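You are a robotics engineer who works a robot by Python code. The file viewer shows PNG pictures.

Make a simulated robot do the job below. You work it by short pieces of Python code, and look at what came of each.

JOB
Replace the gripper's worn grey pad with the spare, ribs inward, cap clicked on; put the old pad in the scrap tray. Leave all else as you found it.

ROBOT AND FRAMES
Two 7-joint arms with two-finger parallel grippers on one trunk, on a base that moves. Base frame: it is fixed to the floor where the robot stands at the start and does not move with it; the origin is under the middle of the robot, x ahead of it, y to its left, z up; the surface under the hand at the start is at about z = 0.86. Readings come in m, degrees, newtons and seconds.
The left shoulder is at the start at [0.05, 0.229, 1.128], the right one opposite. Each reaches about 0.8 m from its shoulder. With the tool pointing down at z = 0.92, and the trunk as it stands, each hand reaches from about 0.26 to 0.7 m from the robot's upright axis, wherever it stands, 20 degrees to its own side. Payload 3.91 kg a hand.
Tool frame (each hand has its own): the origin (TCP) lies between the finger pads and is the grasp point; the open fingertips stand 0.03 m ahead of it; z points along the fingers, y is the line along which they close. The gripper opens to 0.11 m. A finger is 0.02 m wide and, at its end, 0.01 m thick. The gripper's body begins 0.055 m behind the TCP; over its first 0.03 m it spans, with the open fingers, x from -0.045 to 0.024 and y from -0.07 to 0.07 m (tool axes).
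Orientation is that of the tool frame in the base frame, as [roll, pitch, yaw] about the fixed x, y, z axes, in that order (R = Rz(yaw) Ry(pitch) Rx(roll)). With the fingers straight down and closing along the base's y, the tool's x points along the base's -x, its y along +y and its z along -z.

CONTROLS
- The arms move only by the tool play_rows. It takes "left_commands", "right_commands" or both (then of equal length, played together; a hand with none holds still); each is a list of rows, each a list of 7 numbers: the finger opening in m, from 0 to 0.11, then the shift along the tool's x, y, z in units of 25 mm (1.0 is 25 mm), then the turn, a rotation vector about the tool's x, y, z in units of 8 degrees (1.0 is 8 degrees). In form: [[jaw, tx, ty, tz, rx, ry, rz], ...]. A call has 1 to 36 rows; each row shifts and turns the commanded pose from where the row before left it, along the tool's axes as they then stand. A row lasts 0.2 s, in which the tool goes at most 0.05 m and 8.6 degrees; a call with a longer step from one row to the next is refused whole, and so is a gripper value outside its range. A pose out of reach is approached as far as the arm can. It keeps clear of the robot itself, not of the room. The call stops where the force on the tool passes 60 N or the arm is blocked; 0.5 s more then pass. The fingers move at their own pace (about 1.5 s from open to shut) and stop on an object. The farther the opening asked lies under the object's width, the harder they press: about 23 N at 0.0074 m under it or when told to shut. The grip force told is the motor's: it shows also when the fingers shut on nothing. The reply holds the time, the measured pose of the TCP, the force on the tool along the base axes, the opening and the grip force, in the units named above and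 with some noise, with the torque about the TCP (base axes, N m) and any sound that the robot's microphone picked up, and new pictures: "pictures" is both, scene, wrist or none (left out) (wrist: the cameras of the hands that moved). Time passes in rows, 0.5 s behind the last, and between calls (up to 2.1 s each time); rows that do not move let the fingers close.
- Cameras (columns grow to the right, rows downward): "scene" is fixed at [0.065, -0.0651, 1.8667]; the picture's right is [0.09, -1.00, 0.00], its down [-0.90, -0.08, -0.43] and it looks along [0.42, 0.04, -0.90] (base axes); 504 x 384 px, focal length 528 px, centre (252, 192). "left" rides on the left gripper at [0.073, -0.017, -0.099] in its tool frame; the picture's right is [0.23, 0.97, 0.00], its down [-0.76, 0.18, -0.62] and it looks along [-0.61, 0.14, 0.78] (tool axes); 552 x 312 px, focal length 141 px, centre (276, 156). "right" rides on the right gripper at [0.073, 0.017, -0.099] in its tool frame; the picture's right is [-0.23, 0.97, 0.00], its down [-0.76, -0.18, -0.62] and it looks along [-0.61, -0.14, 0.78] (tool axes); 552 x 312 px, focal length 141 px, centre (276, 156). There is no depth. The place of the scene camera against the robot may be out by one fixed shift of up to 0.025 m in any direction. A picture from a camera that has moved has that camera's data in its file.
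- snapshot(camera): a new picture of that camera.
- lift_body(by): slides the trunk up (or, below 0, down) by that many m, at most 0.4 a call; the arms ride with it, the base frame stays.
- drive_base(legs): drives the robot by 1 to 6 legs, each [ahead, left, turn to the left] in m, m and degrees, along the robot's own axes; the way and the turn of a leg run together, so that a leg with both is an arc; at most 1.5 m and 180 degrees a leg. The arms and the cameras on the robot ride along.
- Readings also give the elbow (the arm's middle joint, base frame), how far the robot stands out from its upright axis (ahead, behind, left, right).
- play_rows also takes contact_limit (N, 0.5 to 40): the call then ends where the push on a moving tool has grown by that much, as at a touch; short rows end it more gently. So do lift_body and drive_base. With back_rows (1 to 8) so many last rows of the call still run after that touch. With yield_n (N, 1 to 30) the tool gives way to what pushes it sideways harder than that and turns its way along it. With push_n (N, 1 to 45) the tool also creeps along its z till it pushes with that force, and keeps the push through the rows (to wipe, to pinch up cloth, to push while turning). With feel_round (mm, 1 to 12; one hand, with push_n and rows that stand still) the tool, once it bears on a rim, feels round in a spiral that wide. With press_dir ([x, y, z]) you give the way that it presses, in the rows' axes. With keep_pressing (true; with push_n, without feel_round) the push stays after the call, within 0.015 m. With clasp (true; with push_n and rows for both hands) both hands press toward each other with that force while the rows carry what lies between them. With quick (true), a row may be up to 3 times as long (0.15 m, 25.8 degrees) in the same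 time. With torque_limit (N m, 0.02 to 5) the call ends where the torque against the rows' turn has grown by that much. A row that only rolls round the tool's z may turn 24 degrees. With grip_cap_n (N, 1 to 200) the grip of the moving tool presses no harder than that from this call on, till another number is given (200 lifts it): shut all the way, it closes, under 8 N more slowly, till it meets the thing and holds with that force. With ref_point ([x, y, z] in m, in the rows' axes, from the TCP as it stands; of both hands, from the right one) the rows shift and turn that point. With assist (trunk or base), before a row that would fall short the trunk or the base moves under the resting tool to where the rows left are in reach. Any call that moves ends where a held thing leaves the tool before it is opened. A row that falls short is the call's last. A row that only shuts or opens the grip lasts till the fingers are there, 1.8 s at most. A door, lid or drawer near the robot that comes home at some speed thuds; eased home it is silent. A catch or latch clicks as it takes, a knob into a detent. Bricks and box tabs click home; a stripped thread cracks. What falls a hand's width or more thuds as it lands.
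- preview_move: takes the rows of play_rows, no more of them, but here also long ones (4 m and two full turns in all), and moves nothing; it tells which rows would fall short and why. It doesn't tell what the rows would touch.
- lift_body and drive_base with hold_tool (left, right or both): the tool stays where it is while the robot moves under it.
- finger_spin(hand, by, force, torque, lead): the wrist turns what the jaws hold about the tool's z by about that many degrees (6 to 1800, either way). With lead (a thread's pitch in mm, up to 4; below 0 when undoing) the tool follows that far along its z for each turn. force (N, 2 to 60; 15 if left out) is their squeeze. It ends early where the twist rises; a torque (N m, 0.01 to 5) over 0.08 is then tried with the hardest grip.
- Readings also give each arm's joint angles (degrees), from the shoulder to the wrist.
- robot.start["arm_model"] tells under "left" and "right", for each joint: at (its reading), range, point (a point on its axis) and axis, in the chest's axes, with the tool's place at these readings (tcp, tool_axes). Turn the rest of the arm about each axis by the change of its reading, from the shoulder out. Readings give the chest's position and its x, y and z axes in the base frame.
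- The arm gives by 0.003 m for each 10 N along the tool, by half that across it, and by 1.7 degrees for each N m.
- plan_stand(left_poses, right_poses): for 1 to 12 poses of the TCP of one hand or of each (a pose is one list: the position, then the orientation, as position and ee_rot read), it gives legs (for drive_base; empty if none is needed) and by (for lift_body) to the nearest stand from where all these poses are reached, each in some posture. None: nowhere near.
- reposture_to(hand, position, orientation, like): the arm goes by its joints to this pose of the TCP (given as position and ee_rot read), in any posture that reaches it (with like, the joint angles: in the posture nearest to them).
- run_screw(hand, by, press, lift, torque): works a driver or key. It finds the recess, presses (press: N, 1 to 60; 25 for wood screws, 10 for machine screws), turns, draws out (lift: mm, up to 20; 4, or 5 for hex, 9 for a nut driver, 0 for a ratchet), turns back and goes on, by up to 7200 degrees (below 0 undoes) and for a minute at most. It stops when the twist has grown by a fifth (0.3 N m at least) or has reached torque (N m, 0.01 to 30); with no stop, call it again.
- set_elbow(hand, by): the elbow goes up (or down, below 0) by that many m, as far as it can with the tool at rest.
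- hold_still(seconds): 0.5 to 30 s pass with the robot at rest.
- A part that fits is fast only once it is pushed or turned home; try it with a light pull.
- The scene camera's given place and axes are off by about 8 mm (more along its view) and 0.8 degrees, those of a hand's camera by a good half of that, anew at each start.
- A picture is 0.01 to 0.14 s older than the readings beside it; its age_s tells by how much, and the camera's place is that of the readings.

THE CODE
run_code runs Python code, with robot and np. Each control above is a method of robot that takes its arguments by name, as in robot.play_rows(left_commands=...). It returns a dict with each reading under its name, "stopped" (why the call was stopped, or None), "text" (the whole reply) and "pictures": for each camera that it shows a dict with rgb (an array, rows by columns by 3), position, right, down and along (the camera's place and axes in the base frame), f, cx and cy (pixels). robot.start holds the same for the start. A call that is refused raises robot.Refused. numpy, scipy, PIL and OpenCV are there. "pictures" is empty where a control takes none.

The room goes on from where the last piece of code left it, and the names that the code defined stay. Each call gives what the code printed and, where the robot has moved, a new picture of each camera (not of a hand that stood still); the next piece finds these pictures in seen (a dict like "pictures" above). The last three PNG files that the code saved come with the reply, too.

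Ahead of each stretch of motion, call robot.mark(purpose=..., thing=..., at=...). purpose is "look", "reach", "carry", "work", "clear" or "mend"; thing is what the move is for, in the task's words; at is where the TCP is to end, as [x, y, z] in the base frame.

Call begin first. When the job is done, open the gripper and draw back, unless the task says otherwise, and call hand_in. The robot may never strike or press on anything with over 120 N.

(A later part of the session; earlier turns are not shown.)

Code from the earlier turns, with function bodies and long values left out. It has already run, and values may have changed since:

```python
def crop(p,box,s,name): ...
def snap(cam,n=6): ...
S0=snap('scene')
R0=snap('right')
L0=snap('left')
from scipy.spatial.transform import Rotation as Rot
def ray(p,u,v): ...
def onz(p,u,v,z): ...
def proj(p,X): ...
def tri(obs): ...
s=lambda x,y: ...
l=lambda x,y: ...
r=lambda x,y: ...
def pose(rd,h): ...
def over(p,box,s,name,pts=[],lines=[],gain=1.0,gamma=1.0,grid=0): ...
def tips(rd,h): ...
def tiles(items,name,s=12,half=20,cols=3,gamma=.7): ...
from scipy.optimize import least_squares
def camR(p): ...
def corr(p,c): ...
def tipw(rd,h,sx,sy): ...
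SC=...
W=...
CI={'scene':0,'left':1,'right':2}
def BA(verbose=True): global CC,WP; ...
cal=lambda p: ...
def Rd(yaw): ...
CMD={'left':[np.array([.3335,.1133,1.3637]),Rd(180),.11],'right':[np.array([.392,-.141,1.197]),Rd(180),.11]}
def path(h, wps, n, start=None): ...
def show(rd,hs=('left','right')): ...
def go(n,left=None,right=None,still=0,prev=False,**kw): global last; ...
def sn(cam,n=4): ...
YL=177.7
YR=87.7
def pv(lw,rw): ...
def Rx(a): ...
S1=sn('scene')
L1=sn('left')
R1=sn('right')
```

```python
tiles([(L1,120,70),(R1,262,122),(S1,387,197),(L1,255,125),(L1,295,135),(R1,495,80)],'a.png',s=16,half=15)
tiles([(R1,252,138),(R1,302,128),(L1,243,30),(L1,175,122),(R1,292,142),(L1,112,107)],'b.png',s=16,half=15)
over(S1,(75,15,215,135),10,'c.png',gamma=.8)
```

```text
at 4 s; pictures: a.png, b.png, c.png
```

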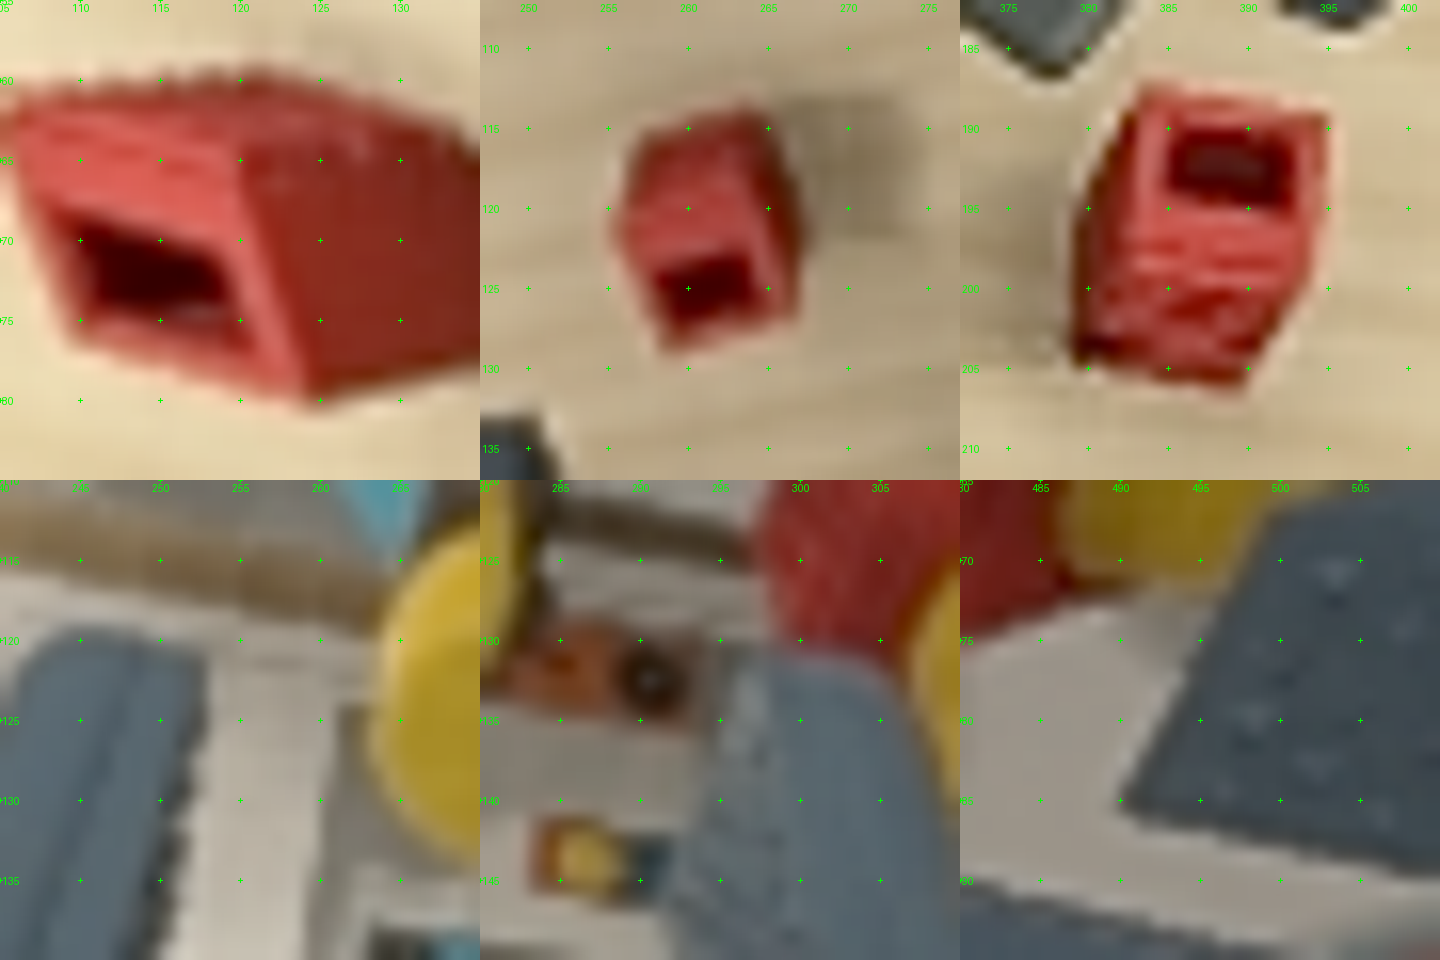

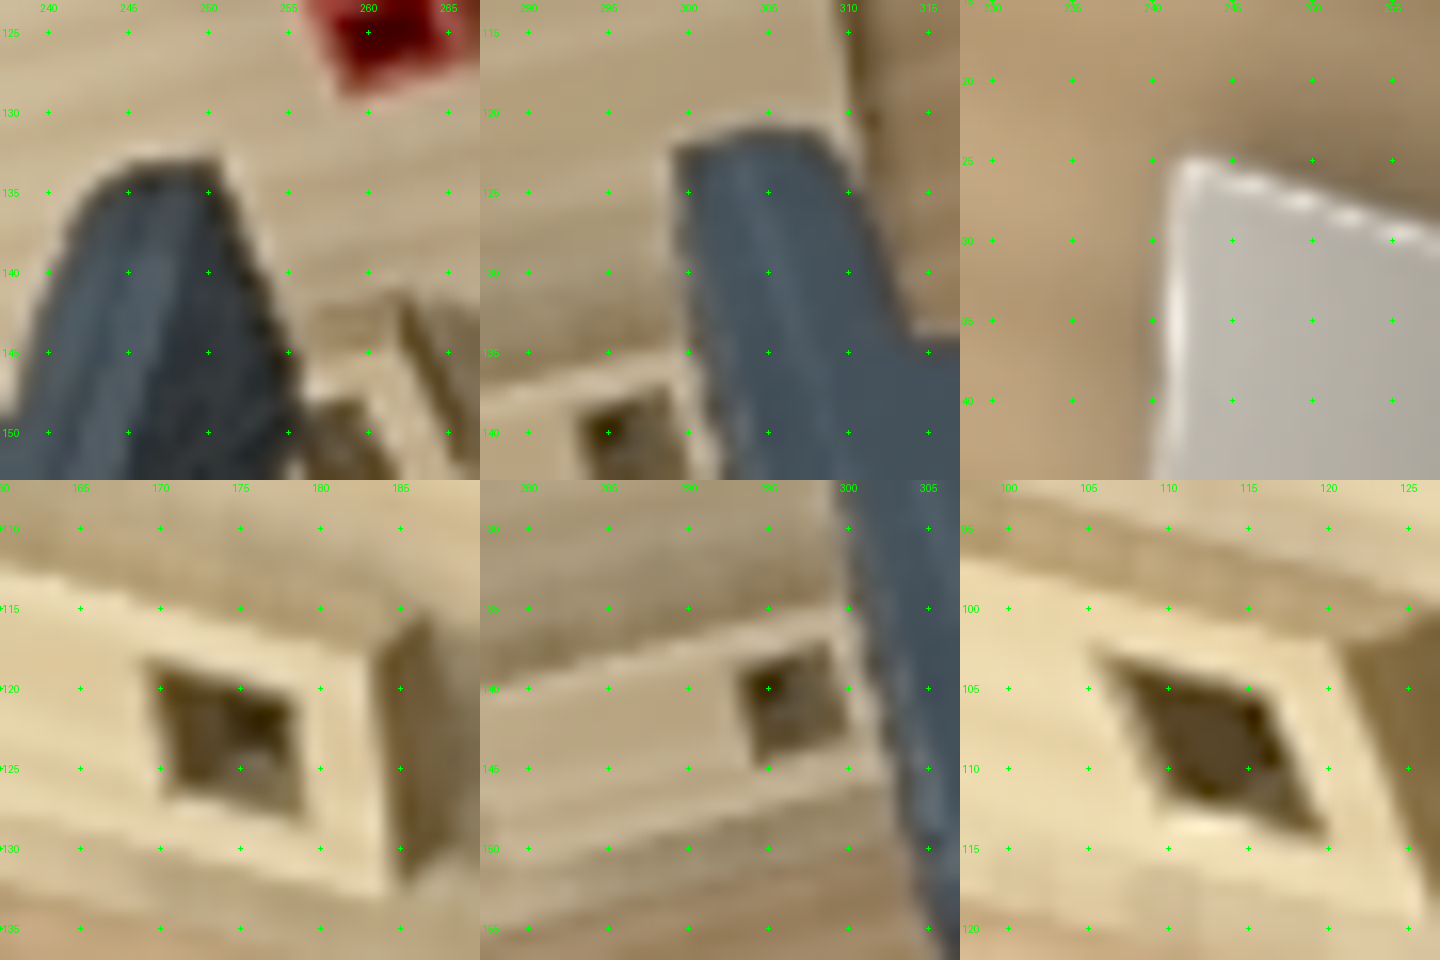

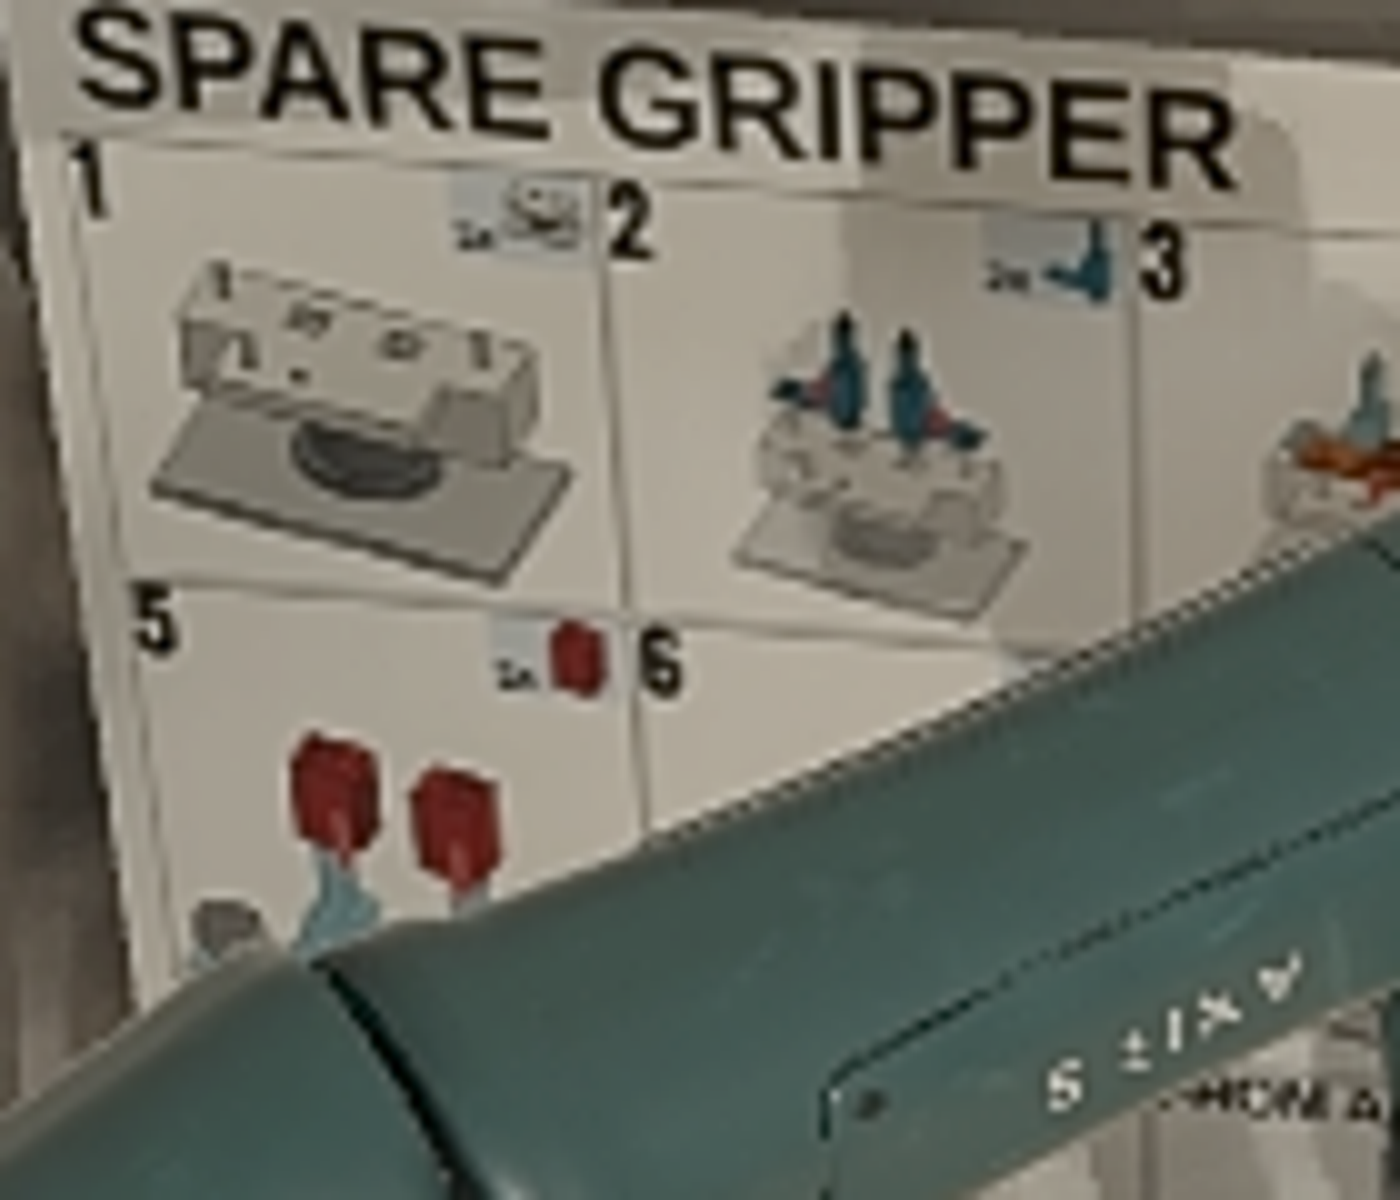

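```python
def orth(M):U,_,V=np.linalg.svd(M);return U@V
MT={'left':(np.array([.0733,-.017,-.099]),orth(np.array([[.2264,-.7613,-.6077],[.974,.177,.1413],[0,-.6237,.7816]]))),
    'right':(np.array([.0733,.017,-.099]),orth(np.array([[-.2264,-.7613,-.6077],[.974,-.177,-.1413],[0,-.6237,.7816]])))}
def tcp_of(p):
    t,M=MT[p['cam']];R=camR(p)@M.T;return p['position']-R@t,R
for p in(L0,L1,R0,R1):
    t,R=tcp_of(p);print(t,Rot.from_matrix(R).as_euler('xyz',degrees=True),p['rd'][p['cam']+'_position'],p['rd'][p['cam']+'_ee_rot'])
l1=lambda x,y:(L1,200+x/8,40+y/8); r1=lambda x,y:(R1,330+x/7,20+y/7)
W['capR']+=[l1(580,690)];W['capL']+=[l1(939,765)];W['green']+=[l1(684,117)];W['knobR']+=[l1(331,454),r1(331,437)];W['knobL']+=[l1(1078,630),r1(1125,155)];W['knobF']+=[l1(1080,224)]
W['pFR']+=[r1(23,92),(L1,241.5,24.5)];W['pFL']+=[l1(1200,148)]
W['spare']+=[(L1,114.6,72.6),(R1,261.2,124.8)]
W['gBF']=[l1(548,480),r1(598,331),(S0,205+893/18,140+632/18)]
W['gTF']=[l1(535,567),r1(760,352)]
W['sp1']=[(L1,124.2,80.5),(R1,266.7,126.8),(S1,383.2,187.6)]
W['sp2']=[(L1,109.3,76.5),(R1,258.4,129.2),(S1,395,189.2)]
W['hole']=[(L1,174.3,123.5),(R1,296.4,141.1),(R0,220+738/16,115+605/16)]
W.pop('mat1')
# tool-fixed observations: (picture, picture of the hand that bears the point, u, v, point in tool, sigma)
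def T(sx,sy,w):return np.array([.01*sx,sy*w/2,.03])
KN=[(L0,L0,213.2,112.3,T(1,-1,.11),.5),(L0,L0,214.3,131.5,T(-1,-1,.11),.7),(L0,L0,330.2,138,T(1,1,.11),.5),(L0,L0,322.2,152.7,T(-1,1,.11),.5),
(R0,R0,224.2,138,T(1,-1,.11),.5),(R0,R0,231.5,152,T(-1,-1,.11),.5),(R0,R0,329.2,115.7,T(1,1,.11),.5),(R0,R0,329.5,133.5,T(-1,1,.11),.8),
(S0,L0,167.3,167.8,T(1,-1,.11),.8),(S0,R0,286.8,193,T(1,1,.11),.8),(S0,R0,364.2,198.8,T(1,-1,.11),.8),
(L0,R0,101.5,77,T(1,-1,.11),.8),(L0,R0,106.6,87.5,T(-1,-1,.11),.8),
(L1,L1,253,121,T(1,-1,.04),.5),(L1,L1,295.7,130,T(1,1,.04),.8),(R1,L1,489.7,86,T(-1,1,.04),.8),
(R1,R1,250.7,132.6,T(1,-1,.05),.5),(R1,R1,298.9,122.2,T(1,1,.05),.5),(R1,R1,256,148,T(-1,-1,.05),.8)]
def BA(verbose=False):
    names=list(W)
    pics={id(p):p for n in names for p,_,_ in W[n] if p['cam']!='scene'};pics.update({id(k[1]):k[1] for k in KN});ids=list(pics)
    o1=24;o2=o1+6*len(ids)
    x0=np.r_[np.concatenate([CC[k] for k in CI]),[.0226,-.062,.025,.046],0,0,np.zeros(6*len(ids)),np.concatenate([tri([(cal(p),u,v) for p,u,v in W[n]])[0] for n in names])]
    pri=np.r_[[.015,.015,.022,.012,.012,.012],[.004,.004,.008,.007,.007,.007]*2]
    def res(x):
        cams={};dl={i:x[o1+6*k:o1+6*k+6] for k,i in enumerate(ids)};hp={i:corr(pics[i],dl[i]) for i in ids};tp={i:tcp_of(hp[i]) for i in ids}
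        def C(p):
            if id(p) not in cams:cams[id(p)]=corr(hp.get(id(p),p),x[6*CI[p['cam']]:][:6])
            return cams[id(p)]
        o=[x[:18]/pri,x[22:24]/[.05,.001]]+[dl[i]/[.0005,.0005,.0005,.002,.002,.002] for i in ids]
        for p,hpic,u,v,X,sg in KN:
            t,R=tp[id(hpic)];o.append((proj(C(p),t+R@(X*[1+x[22],1,1]+[0,0,x[23]]))-[u,v])/sg)
        a,b,y1,y2=x[18:22]
        for p,h,uv in SC:
            t,R=tp[id(p)]
            for y,w in zip((-y2,-y1,y1,y2),uv):o.append((proj(C(p),t+R@[a,y,b])-w)/1.2)
        for i,n in enumerate(names):
            for p,u,v in W[n]:o.append((proj(C(p),x[o2+3*i:o2+3+3*i])-[u,v])/.4)
        return np.concatenate(o)
    z=least_squares(res,x0,loss='soft_l1',x_scale=.01,max_nfev=40)
    sd=np.sqrt(np.diag(np.linalg.inv(z.jac.T@z.jac)))
    for k,i in CI.items():CC[k]=z.x[6*i:6*i+6]
    for k,i in enumerate(ids):pics[i]['dl']=z.x[o1+6*k:o1+6*k+6]
    WP.clear();WP.update({n:z.x[o2+3*i:o2+3+3*i] for i,n in enumerate(names)})
    print(CC,z.x[18:24],'rms',np.sqrt(np.mean(z.fun**2)))
    for i,n in enumerate(names):print(n,WP[n],sd[o2+3*i:o2+3+3*i],[float(np.linalg.norm(proj(cal(p),WP[n])-[u,v]).round(1)) for p,u,v in W[n]])
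cal=lambda p:corr(corr(p,p.get('dl',np.zeros(6))),CC[p['cam']])
BA()
```

```text
[0.3333 0.1121 1.3637] [-179.9216    0.0709  179.9747] [0.3336, 0.1131, 1.3638] [-179.9, -0.1, -180.0]
[ 0.5016 -0.0222  1.0948] [179.7516   0.0335 177.5936] [0.5014, -0.022, 1.0948] [179.7, 0.1, 177.5]
[ 0.3916 -0.1405  1.1976] [179.8925  -0.0602 179.9793] [0.3923, -0.1411, 1.1961] [180.0, 0.1, -180.0]
[ 0.4593 -0.2311  1.1301] [179.8773   0.0373 170.0835] [0.4607, -0.2311, 1.1306] [179.9, 0.0, 170.2]
{'scene': array([-0.0058,  0.0084,  0.0041, -0.0058,  0.0035, -0.0004]), 'left': array([ 0.003 , -0.0006,  0.0122,  0.0035, -0.0003, -0.0026]), 'right': array([-0.0001, -0.0008, -0.0015, -0.0058, -0.0004,  0.0019])} [ 0.0239 -0.0628  0.0244  0.0445 -0.0312 -0.0001] rms 0.5098959261818545
capR [ 0.5005 -0.0228  1.0497] [0.0021 0.0007 0.004 ] [0.4, 0.1, 0.1]
capL [0.504  0.0291 1.0466] [0.0013 0.0009 0.0024] [0.2, 0.3, 0.5, 0.3]
green [ 0.4402 -0.0206  1.0092] [0.0008 0.0006 0.0023] [0.7, 0.3, 0.5, 0.0]
knobL [0.5051 0.0745 0.9791] [0.0011 0.0011 0.0018] [0.3, 0.1, 0.3, 0.3, 0.3]
knobF [0.4431 0.046  0.9755] [0.0009 0.0009 0.0021] [0.2, 0.1, 0.0, 0.1]
knobR [ 0.4999 -0.0682  0.9766] [0.0009 0.0007 0.0018] [0.2, 0.1, 0.3, 0.2, 0.2]
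pFR [ 0.4198 -0.0918  0.868 ] [0.0011 0.0008 0.0023] [0.3, 0.4, 0.6, 0.1, 0.2]
pFL [0.4286 0.1058 0.8691] [0.0014 0.0013 0.003 ] [0.2, 0.3, 0.3, 0.4]
spare [ 0.5238 -0.2976  0.9032] [0.0014 0.0014 0.0025] [0.1, 0.1, 0.0, 0.1]
gBF [ 0.4907 -0.0304  0.9983] [0.0008 0.0007 0.0016] [0.1, 0.1, 0.2]
gTF [ 0.4905 -0.0307  1.0346] [0.0011 0.0007 0.0015] [0.6, 1.1]
sp1 [ 0.534  -0.2869  0.9033] [0.0015 0.0015 0.0026] [0.2, 0.2, 0.3]
sp2 [ 0.5323 -0.3102  0.9027] [0.0015 0.0015 0.0026] [0.1, 0.1, 0.0]
hole [ 0.6164 -0.2321  0.8862] [0.0023 0.0016 0.0034] [0.1, 0.1, 0.2]
at 4 s; pictures: none, as the robot has not moved
```

```python
robot.mark(purpose='reach',thing='cap',at=[.5013,-.0227,1.067])
go(5,left=[([.5028,-.0226,1.0668],Rd(YL),.032)],contact_limit=6)
def jaw(h,w,still=2,**kw):
    global last
    last=robot.play_rows(**{h+'_commands':[[w]+[0.]*6]*(1+still)},**kw);CMD[h][2]=w;show(last,[h]);return last
if not last['stopped']:
    L2a=sn('left')
    jaw('left',0.0)
L2=sn('left');R2=sn('right')
print(tcp_of(L2)[0])
over(cal(L2),(220,80,340,190),10,'a.png',gamma=.8)
over(cal(R2),(330,20,530,170),7,'b.png',gamma=.8)
```

```text
t 5.3 stopped None ["left joints allow a turn about the tool's z of: [50.0, -310.0]"]
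left [0.5025, -0.0223, 1.0673] [-179.8, 0.2, 177.5] cmd [ 0.5028 -0.0226  1.0668] F [0.5, -0.4, 0.1] T [-0.02, 0.04, -0.02] w 0.0327 0.1
t 6.2 stopped None ["left joints allow a turn about the tool's z of: [50.0, -310.0]"]
left [0.5025, -0.0221, 1.0672] [-179.8, 0.1, 177.5] cmd [ 0.5028 -0.0226  1.0668] F [0.1, 0.3, 0.0] T [0.03, 0.02, -0.03] w 0.019 23.2
[ 0.5021 -0.0233  1.0683]
at 6 s; pictures: scene, left, a.png, b.png
```

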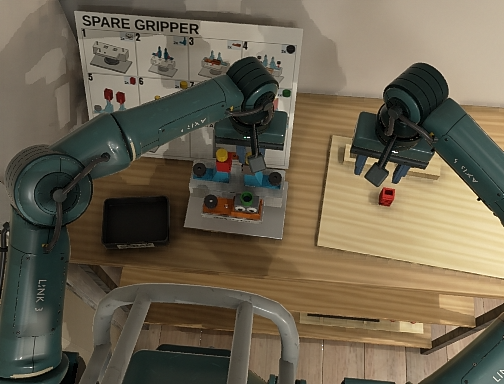

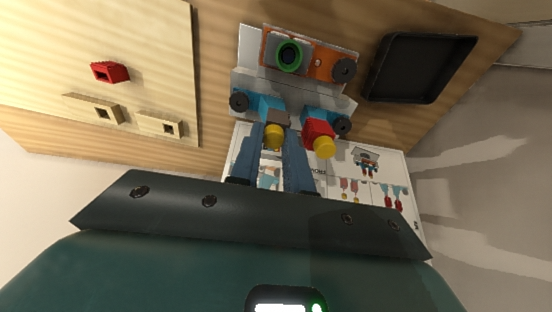

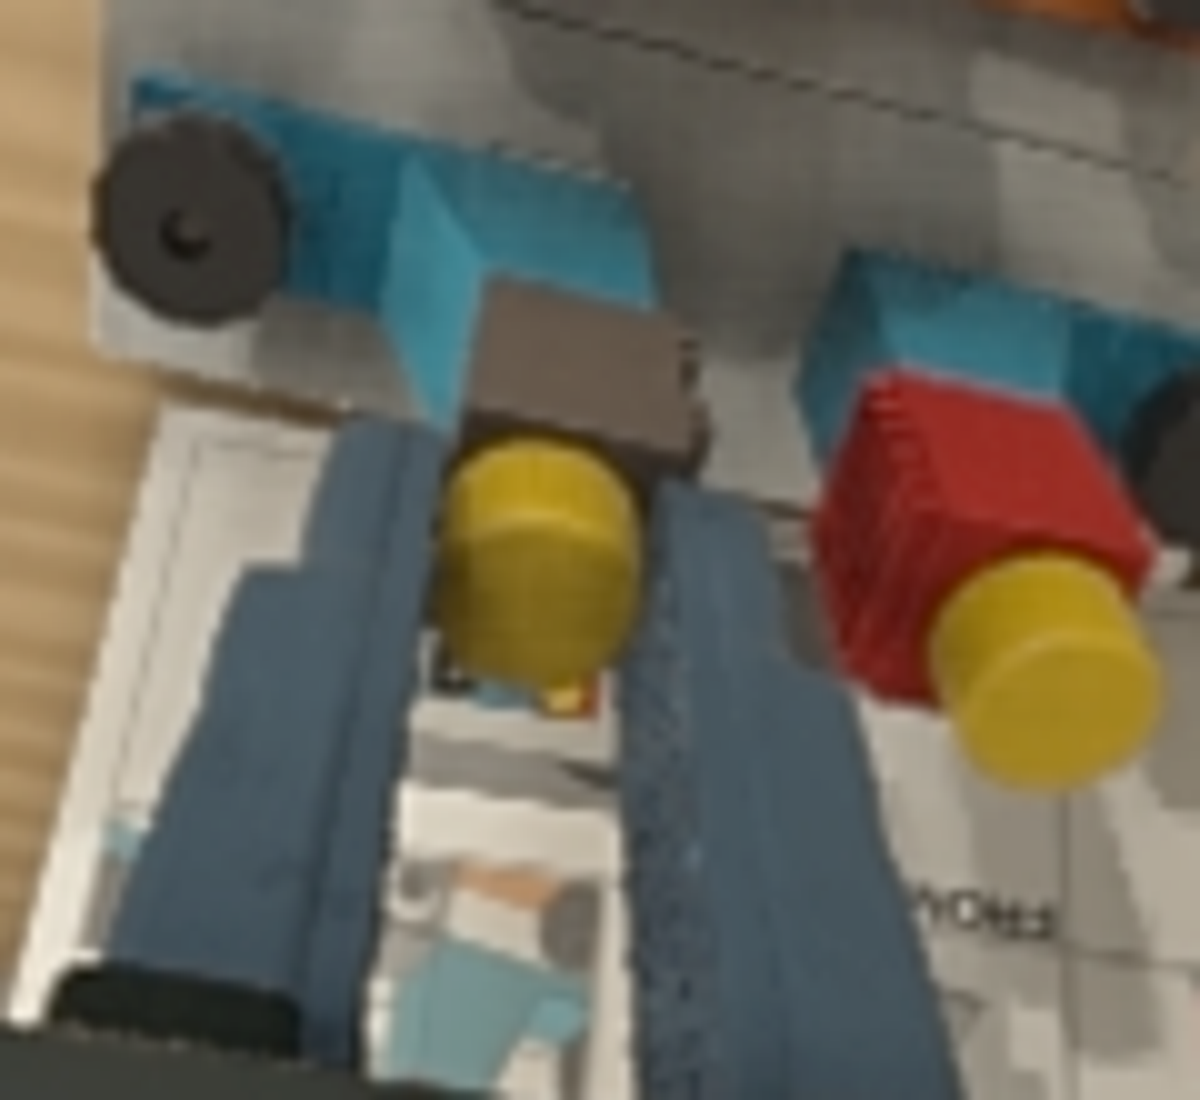

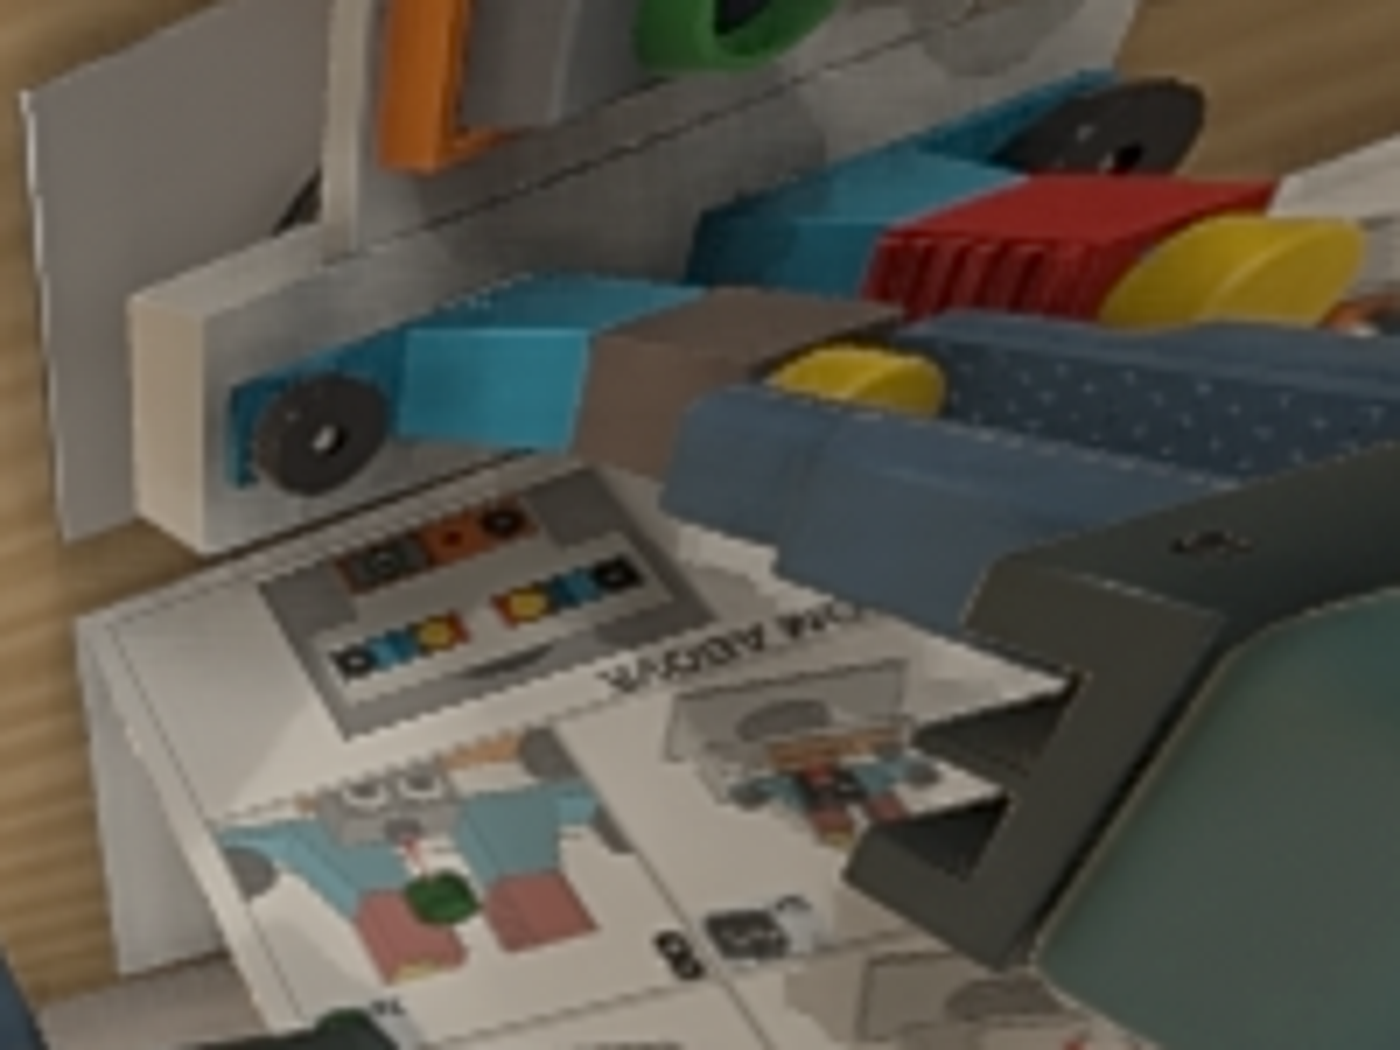

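```python
CAP_CMD=CMD['left'][0].copy();CAP_MEAS=np.array([.5024,-.0225,1.0675])
robot.mark(purpose='work',thing='cap',at=[.5025,-.0225,1.089])
go(7,left=[(CAP_CMD+[0,0,.022],Rd(YL),0.)],contact_limit=30)
L3=sn('left');R3=sn('right')
over(cal(L3),(220,80,340,190),10,'a.png',gamma=.8)
over(cal(R3),(330,20,530,170),7,'b.png',gamma=.8)
```

```text
t 8.1 stopped None ["left joints allow a turn about the tool's z of: [50.0, -310.0]", 'heard: pop']
left [0.504, -0.0223, 1.0904] [-179.8, 0.2, 177.5] cmd [ 0.5028 -0.0226  1.0888] F [-0.5, 0.1, 0.0] T [0.0, -0.03, 0.01] w 0.019 23.2
at 8 s; pictures: scene, left, a.png, b.png
```

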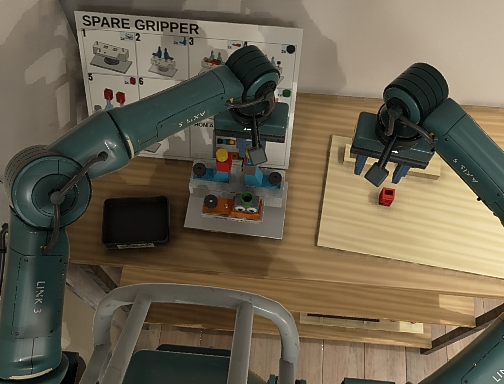

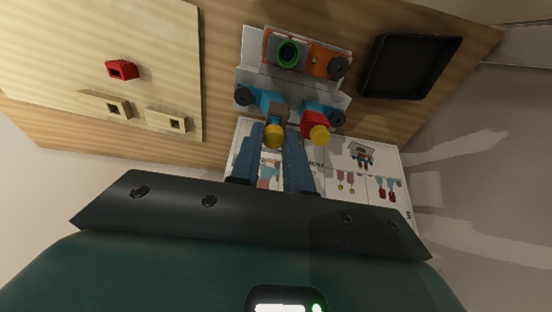

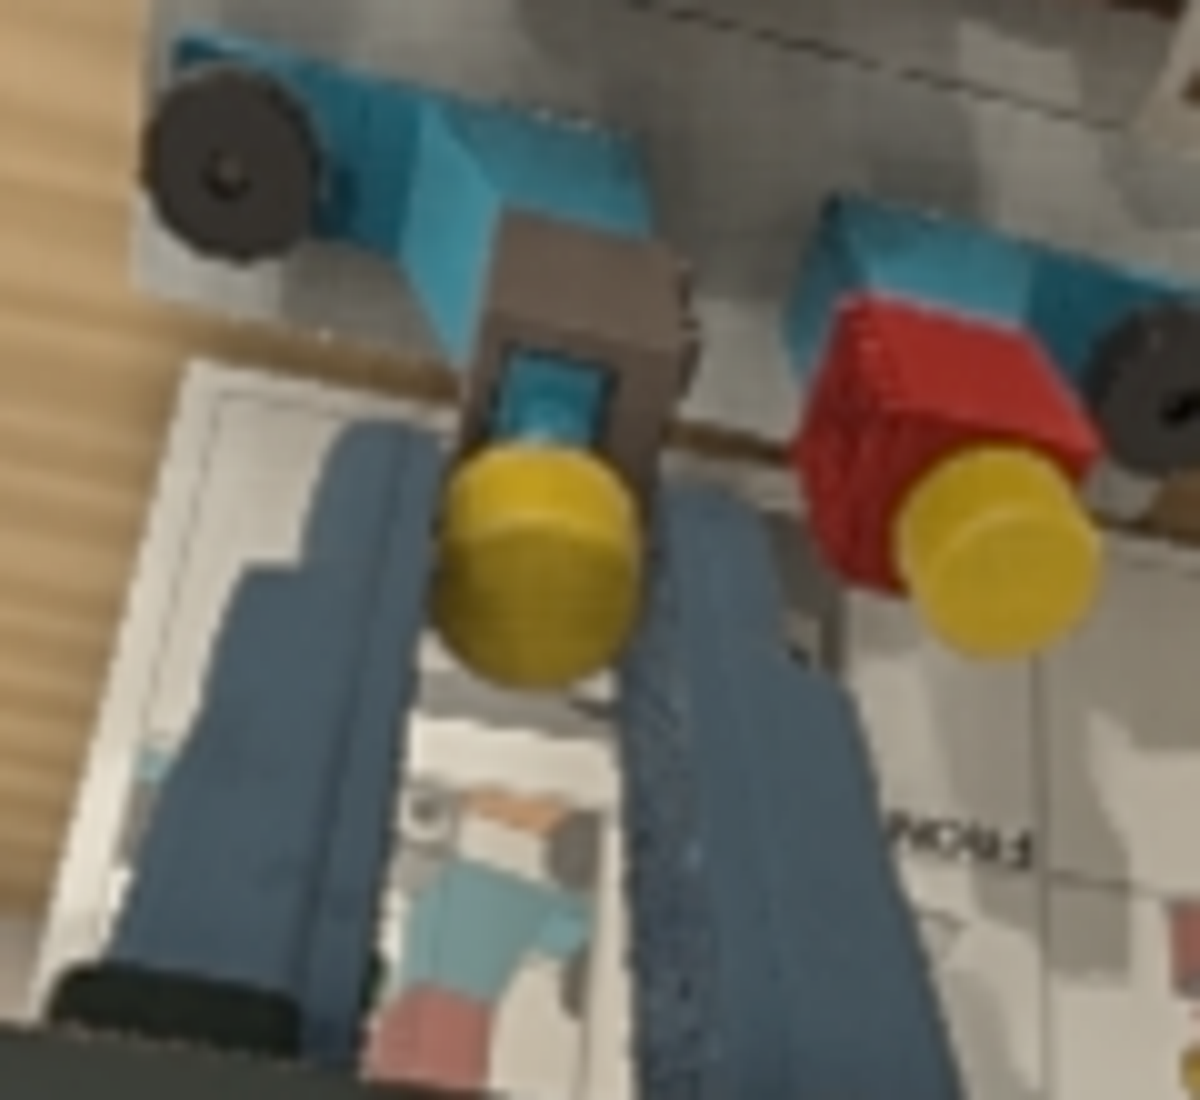

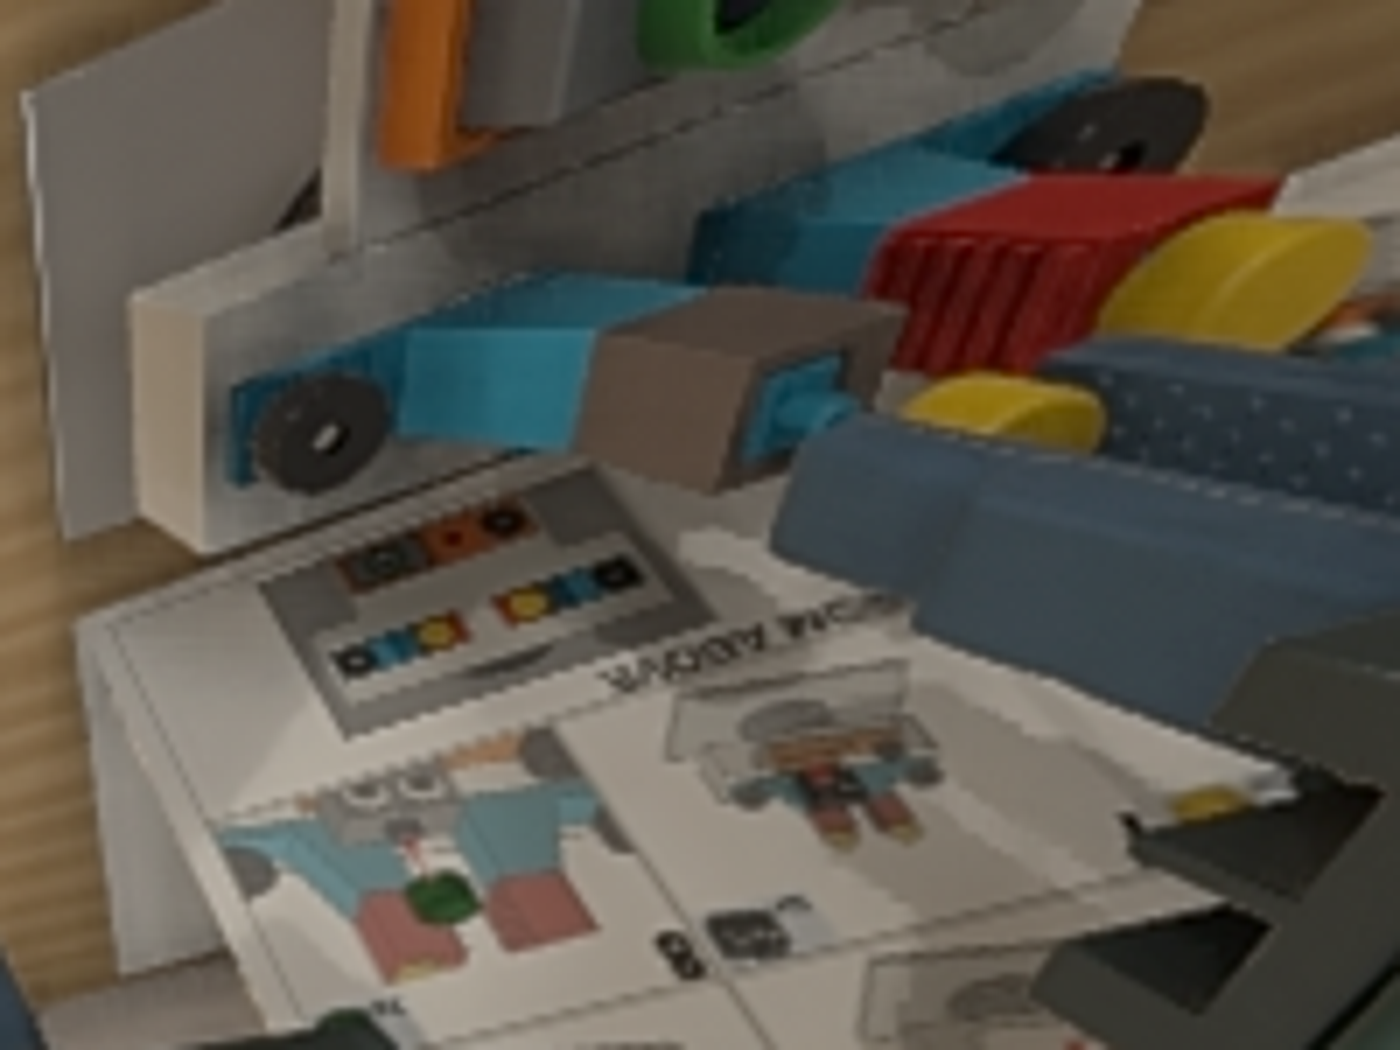

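```python
over(L0,(276,0,552,260),4,'a.png',gamma=.8)
over(L1,(276,0,552,260),4,'b.png',gamma=.8)
over(S0,(0,130,200,384),4,'c.png',gamma=.7)
print(last['left_elbow'],last['left_joint angles'],last['stands out'])
```

```text
[0.2995, 0.1974, 1.3089] [127.9, -2.6, -124.5, 63.6, -39.9, 81.3, -132.5] [0.551, 0.295, 0.295, 0.5]
at 8 s; pictures: a.png, b.png, c.png
```

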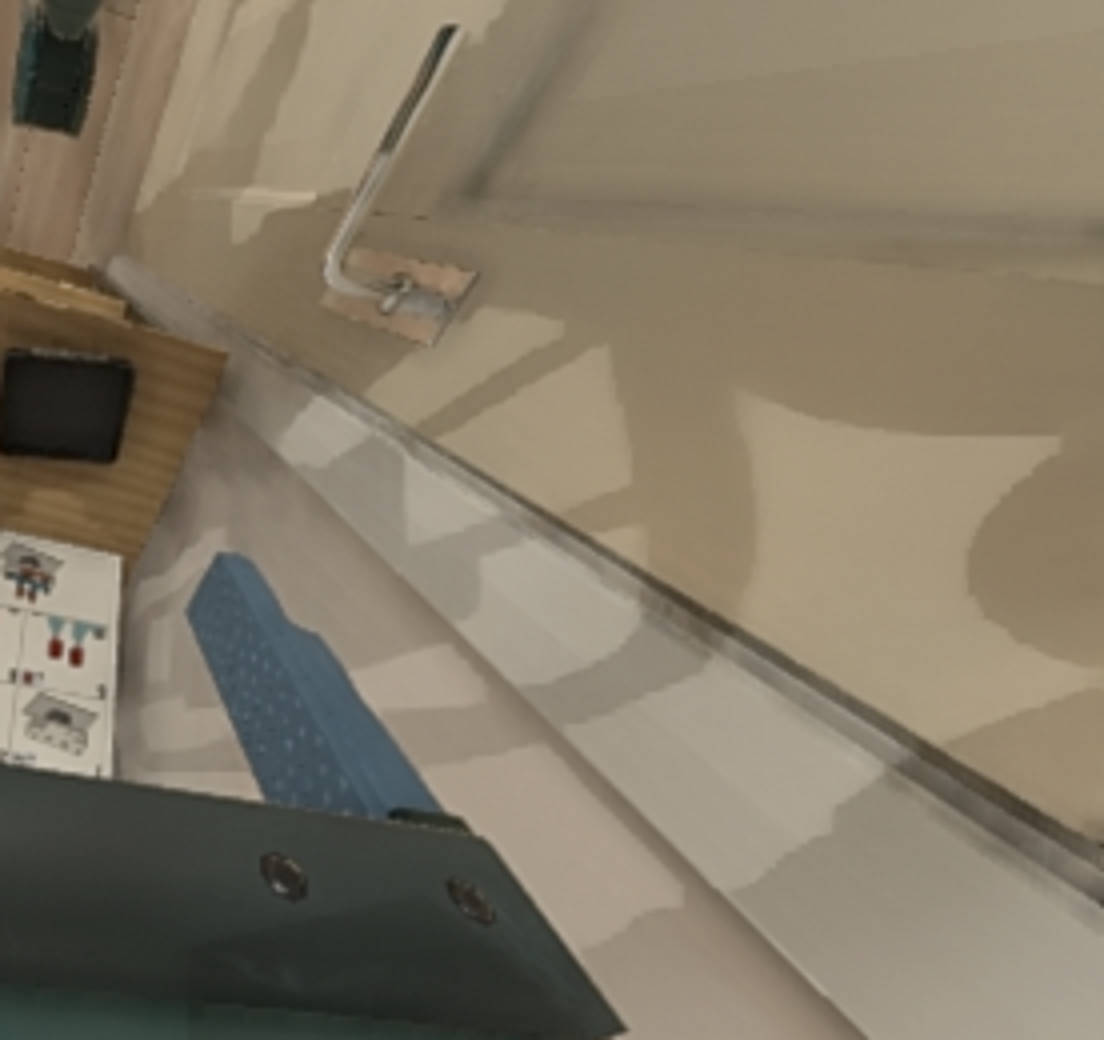

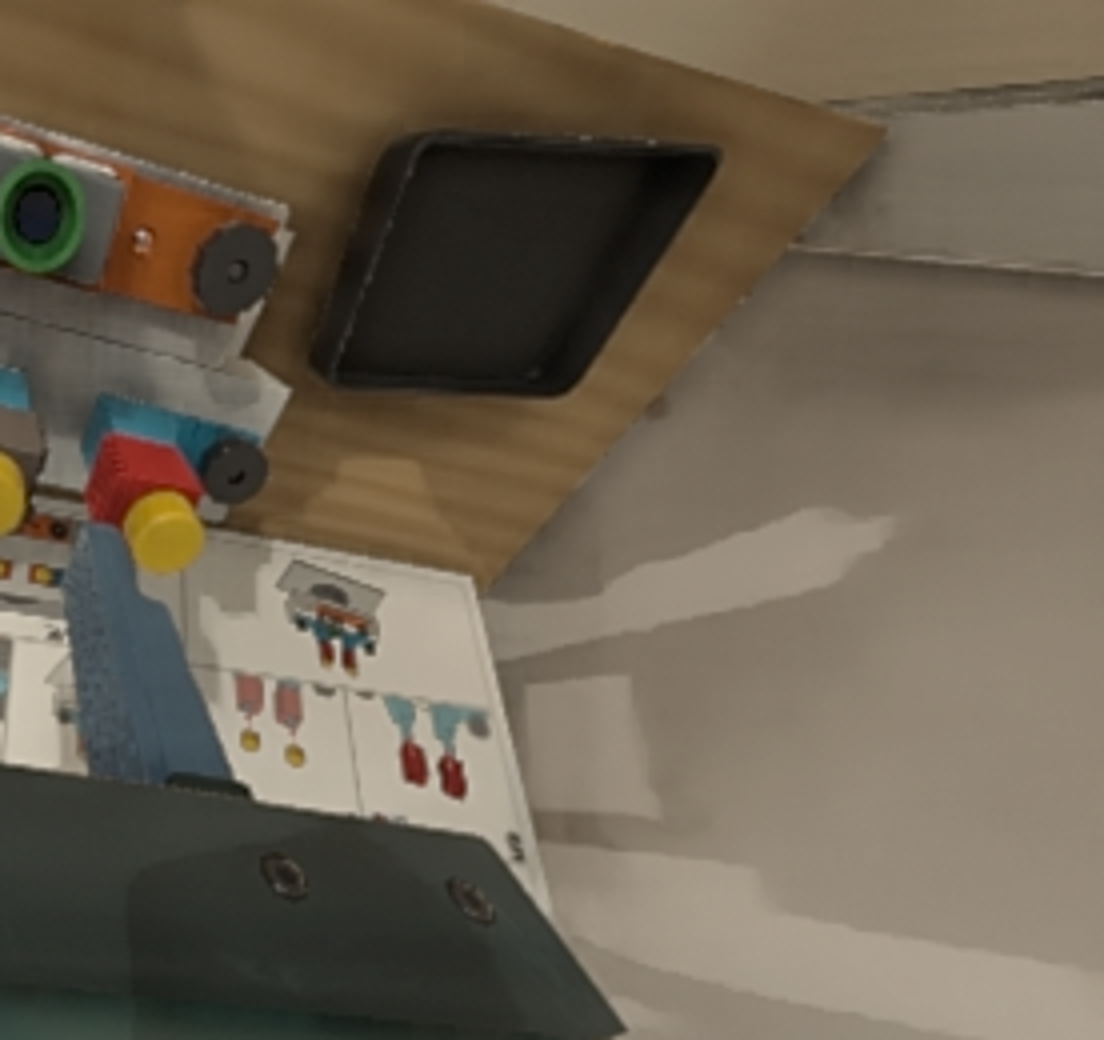

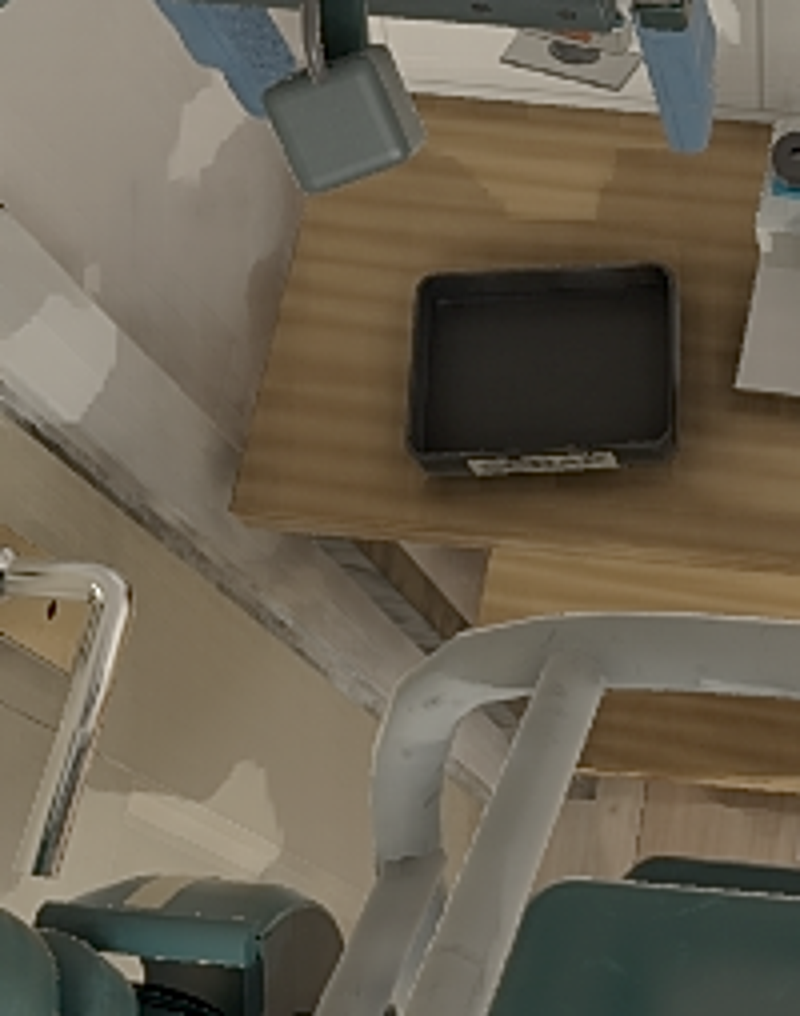

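```python
a0=lambda x,y:(cal(L0),276+x/4,y/4);a1=lambda x,y:(cal(L1),276+x/4,y/4);s0=lambda x,y:(cal(S0),x/4,130+y/4)
print('table corner',tri([a0(228,354),a1(886,127),s0(230,512)]))
print('handle end',tri([a0(452,25),s0(45,875)]),'bend',tri([a0(335,275),s0(110,585)]))
print('tray near-left',tri([a0(133,364),a1(720,150),s0(412,450)]))
print('tray far-left',tri([a0(114,461),a1(568,394),s0(420,276)]))
print('tray near-right',tri([a0(8,352),a1(420,135),s0(670,440)]))
print('tray far-right',tri([a1(330,383),s0(672,267)]))
# vertical edges of the door frame: intersect planes
def vert(obs):
    A=[];b=[]
    for p,u,v in obs:
        o,d=ray(p,u,v);n=np.array([d[1],-d[0]]);n/=np.linalg.norm(n);A.append(n);b.append(n@o[:2])
    return np.linalg.lstsq(np.array(A),np.array(b),rcond=None)[0]
print('frame far edge',vert([a0(720,890),a1(1050,270),s0(2,205)]),'near edge',vert([a0(885,765),a1(1050,100),s0(2,380)]))
```

```text
table corner (array([0.3458, 0.3455, 0.8578]), [array([ 0.5, -0.4]), array([-0.4,  0.8]), array([ 0.9, -0.3])])
handle end (array([0.1497, 0.3183, 1.0175]), [array([0., 0.]), array([0., 0.])]) bend (array([0.2654, 0.3254, 1.0147]), [array([-0.2, -0.1]), array([-0.3, -0.1])])
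tray near-left (array([0.3722, 0.2507, 0.8909]), [array([0.4, 0.4]), array([0.5, 0.5]), array([1.3, 1. ])])
tray far-left (array([0.4647, 0.2665, 0.8902]), [array([0.4, 0.2]), array([0.1, 0.1]), array([1. , 0.5])])
tray near-right (array([0.3899, 0.132 , 0.8859]), [array([-0.4,  0.2]), array([0.1, 0.4]), array([-0.6,  0.7])])
tray far-right (array([0.4812, 0.1432, 0.8924]), [array([-0.1, -0.3]), array([-0.2, -0.3])])
frame far edge [0.3868 0.3617] near edge [0.3341 0.369 ]
at 8 s; pictures: none, as the robot has not moved
```

```python
def Ry(a):return Rot.from_euler('y',a,degrees=True).as_matrix()
RW=Ry(-18)@Rd(YL);print(RW[:,2])
def go2(lw,ln,l0,rw,rn,r0,prev=False,**kw):
    global last
    a,ea=path('left',lw,ln);b,eb=path('right',rw,rn)
    a=[[CMD['left'][2]]+[0.]*6]*l0+a;b=[[CMD['right'][2]]+[0.]*6]*r0+b
    n=max(len(a),len(b));a+=[[a[-1][0]]+[0.]*6]*(n-len(a));b+=[[b[-1][0]]+[0.]*6]*(n-len(b))
    pvw=robot.preview_move(left_commands=a,right_commands=b);print(pvw['text'],list(pvw))
    if prev or 'every row' not in pvw['text']:return
    last=robot.play_rows(left_commands=a,right_commands=b,**kw)
    CMD['left']=list(ea);CMD['right']=list(eb)
    if last['stopped']:
        for h in CMD:CMD[h][0],CMD[h][1]=pose(last,h)
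    show(last);print(last['left_elbow'],last['right_elbow'],last['stands out'])
robot.mark(purpose='reach',thing='worn grey pad',at=[.5015,-.0205,1.04])
go2([([.503,-.015,1.14],Rd(YL),0.),([.455,.125,1.385],RW,0.)],14,0,[([.5015,-.0205,1.09],Rd(YR),.046)],16,5)
S4=sn('scene');L4=sn('left');R4=sn('right')
over(cal(R4),(200,40,380,190),8,'a.png',pts=list(WP.values()),lines=tips(last,'right'),gamma=.8)
```

```text
[ 0.309   0.     -0.9511]
every row is in reach ['stopped', 'text', 'every row is in reach', 'pictures']
t 12.6 stopped None ["left joints allow a turn about the tool's z of: [30.0, -330.0]", "right joints allow a turn about the tool's z of: [220.0, -140.0]"]
left [0.4557, 0.1251, 1.3843] [179.3, 17.9, 177.4] cmd [0.455 0.125 1.385] F [-0.4, 0.5, -0.4] T [0.01, 0.01, -0.02] w 0.019 22.6
right [0.5003, -0.0203, 1.089] [179.8, 0.2, 87.9] cmd [ 0.5015 -0.0205  1.09  ] F [0.0, -0.2, 0.7] T [-0.02, 0.03, 0.01] w 0.0467 0.1
[0.1913, 0.27, 1.402] [0.3198, -0.262, 1.2765] [0.557, 0.295, 0.345, 0.331]
at 13 s; pictures: scene, right, left, a.png
```

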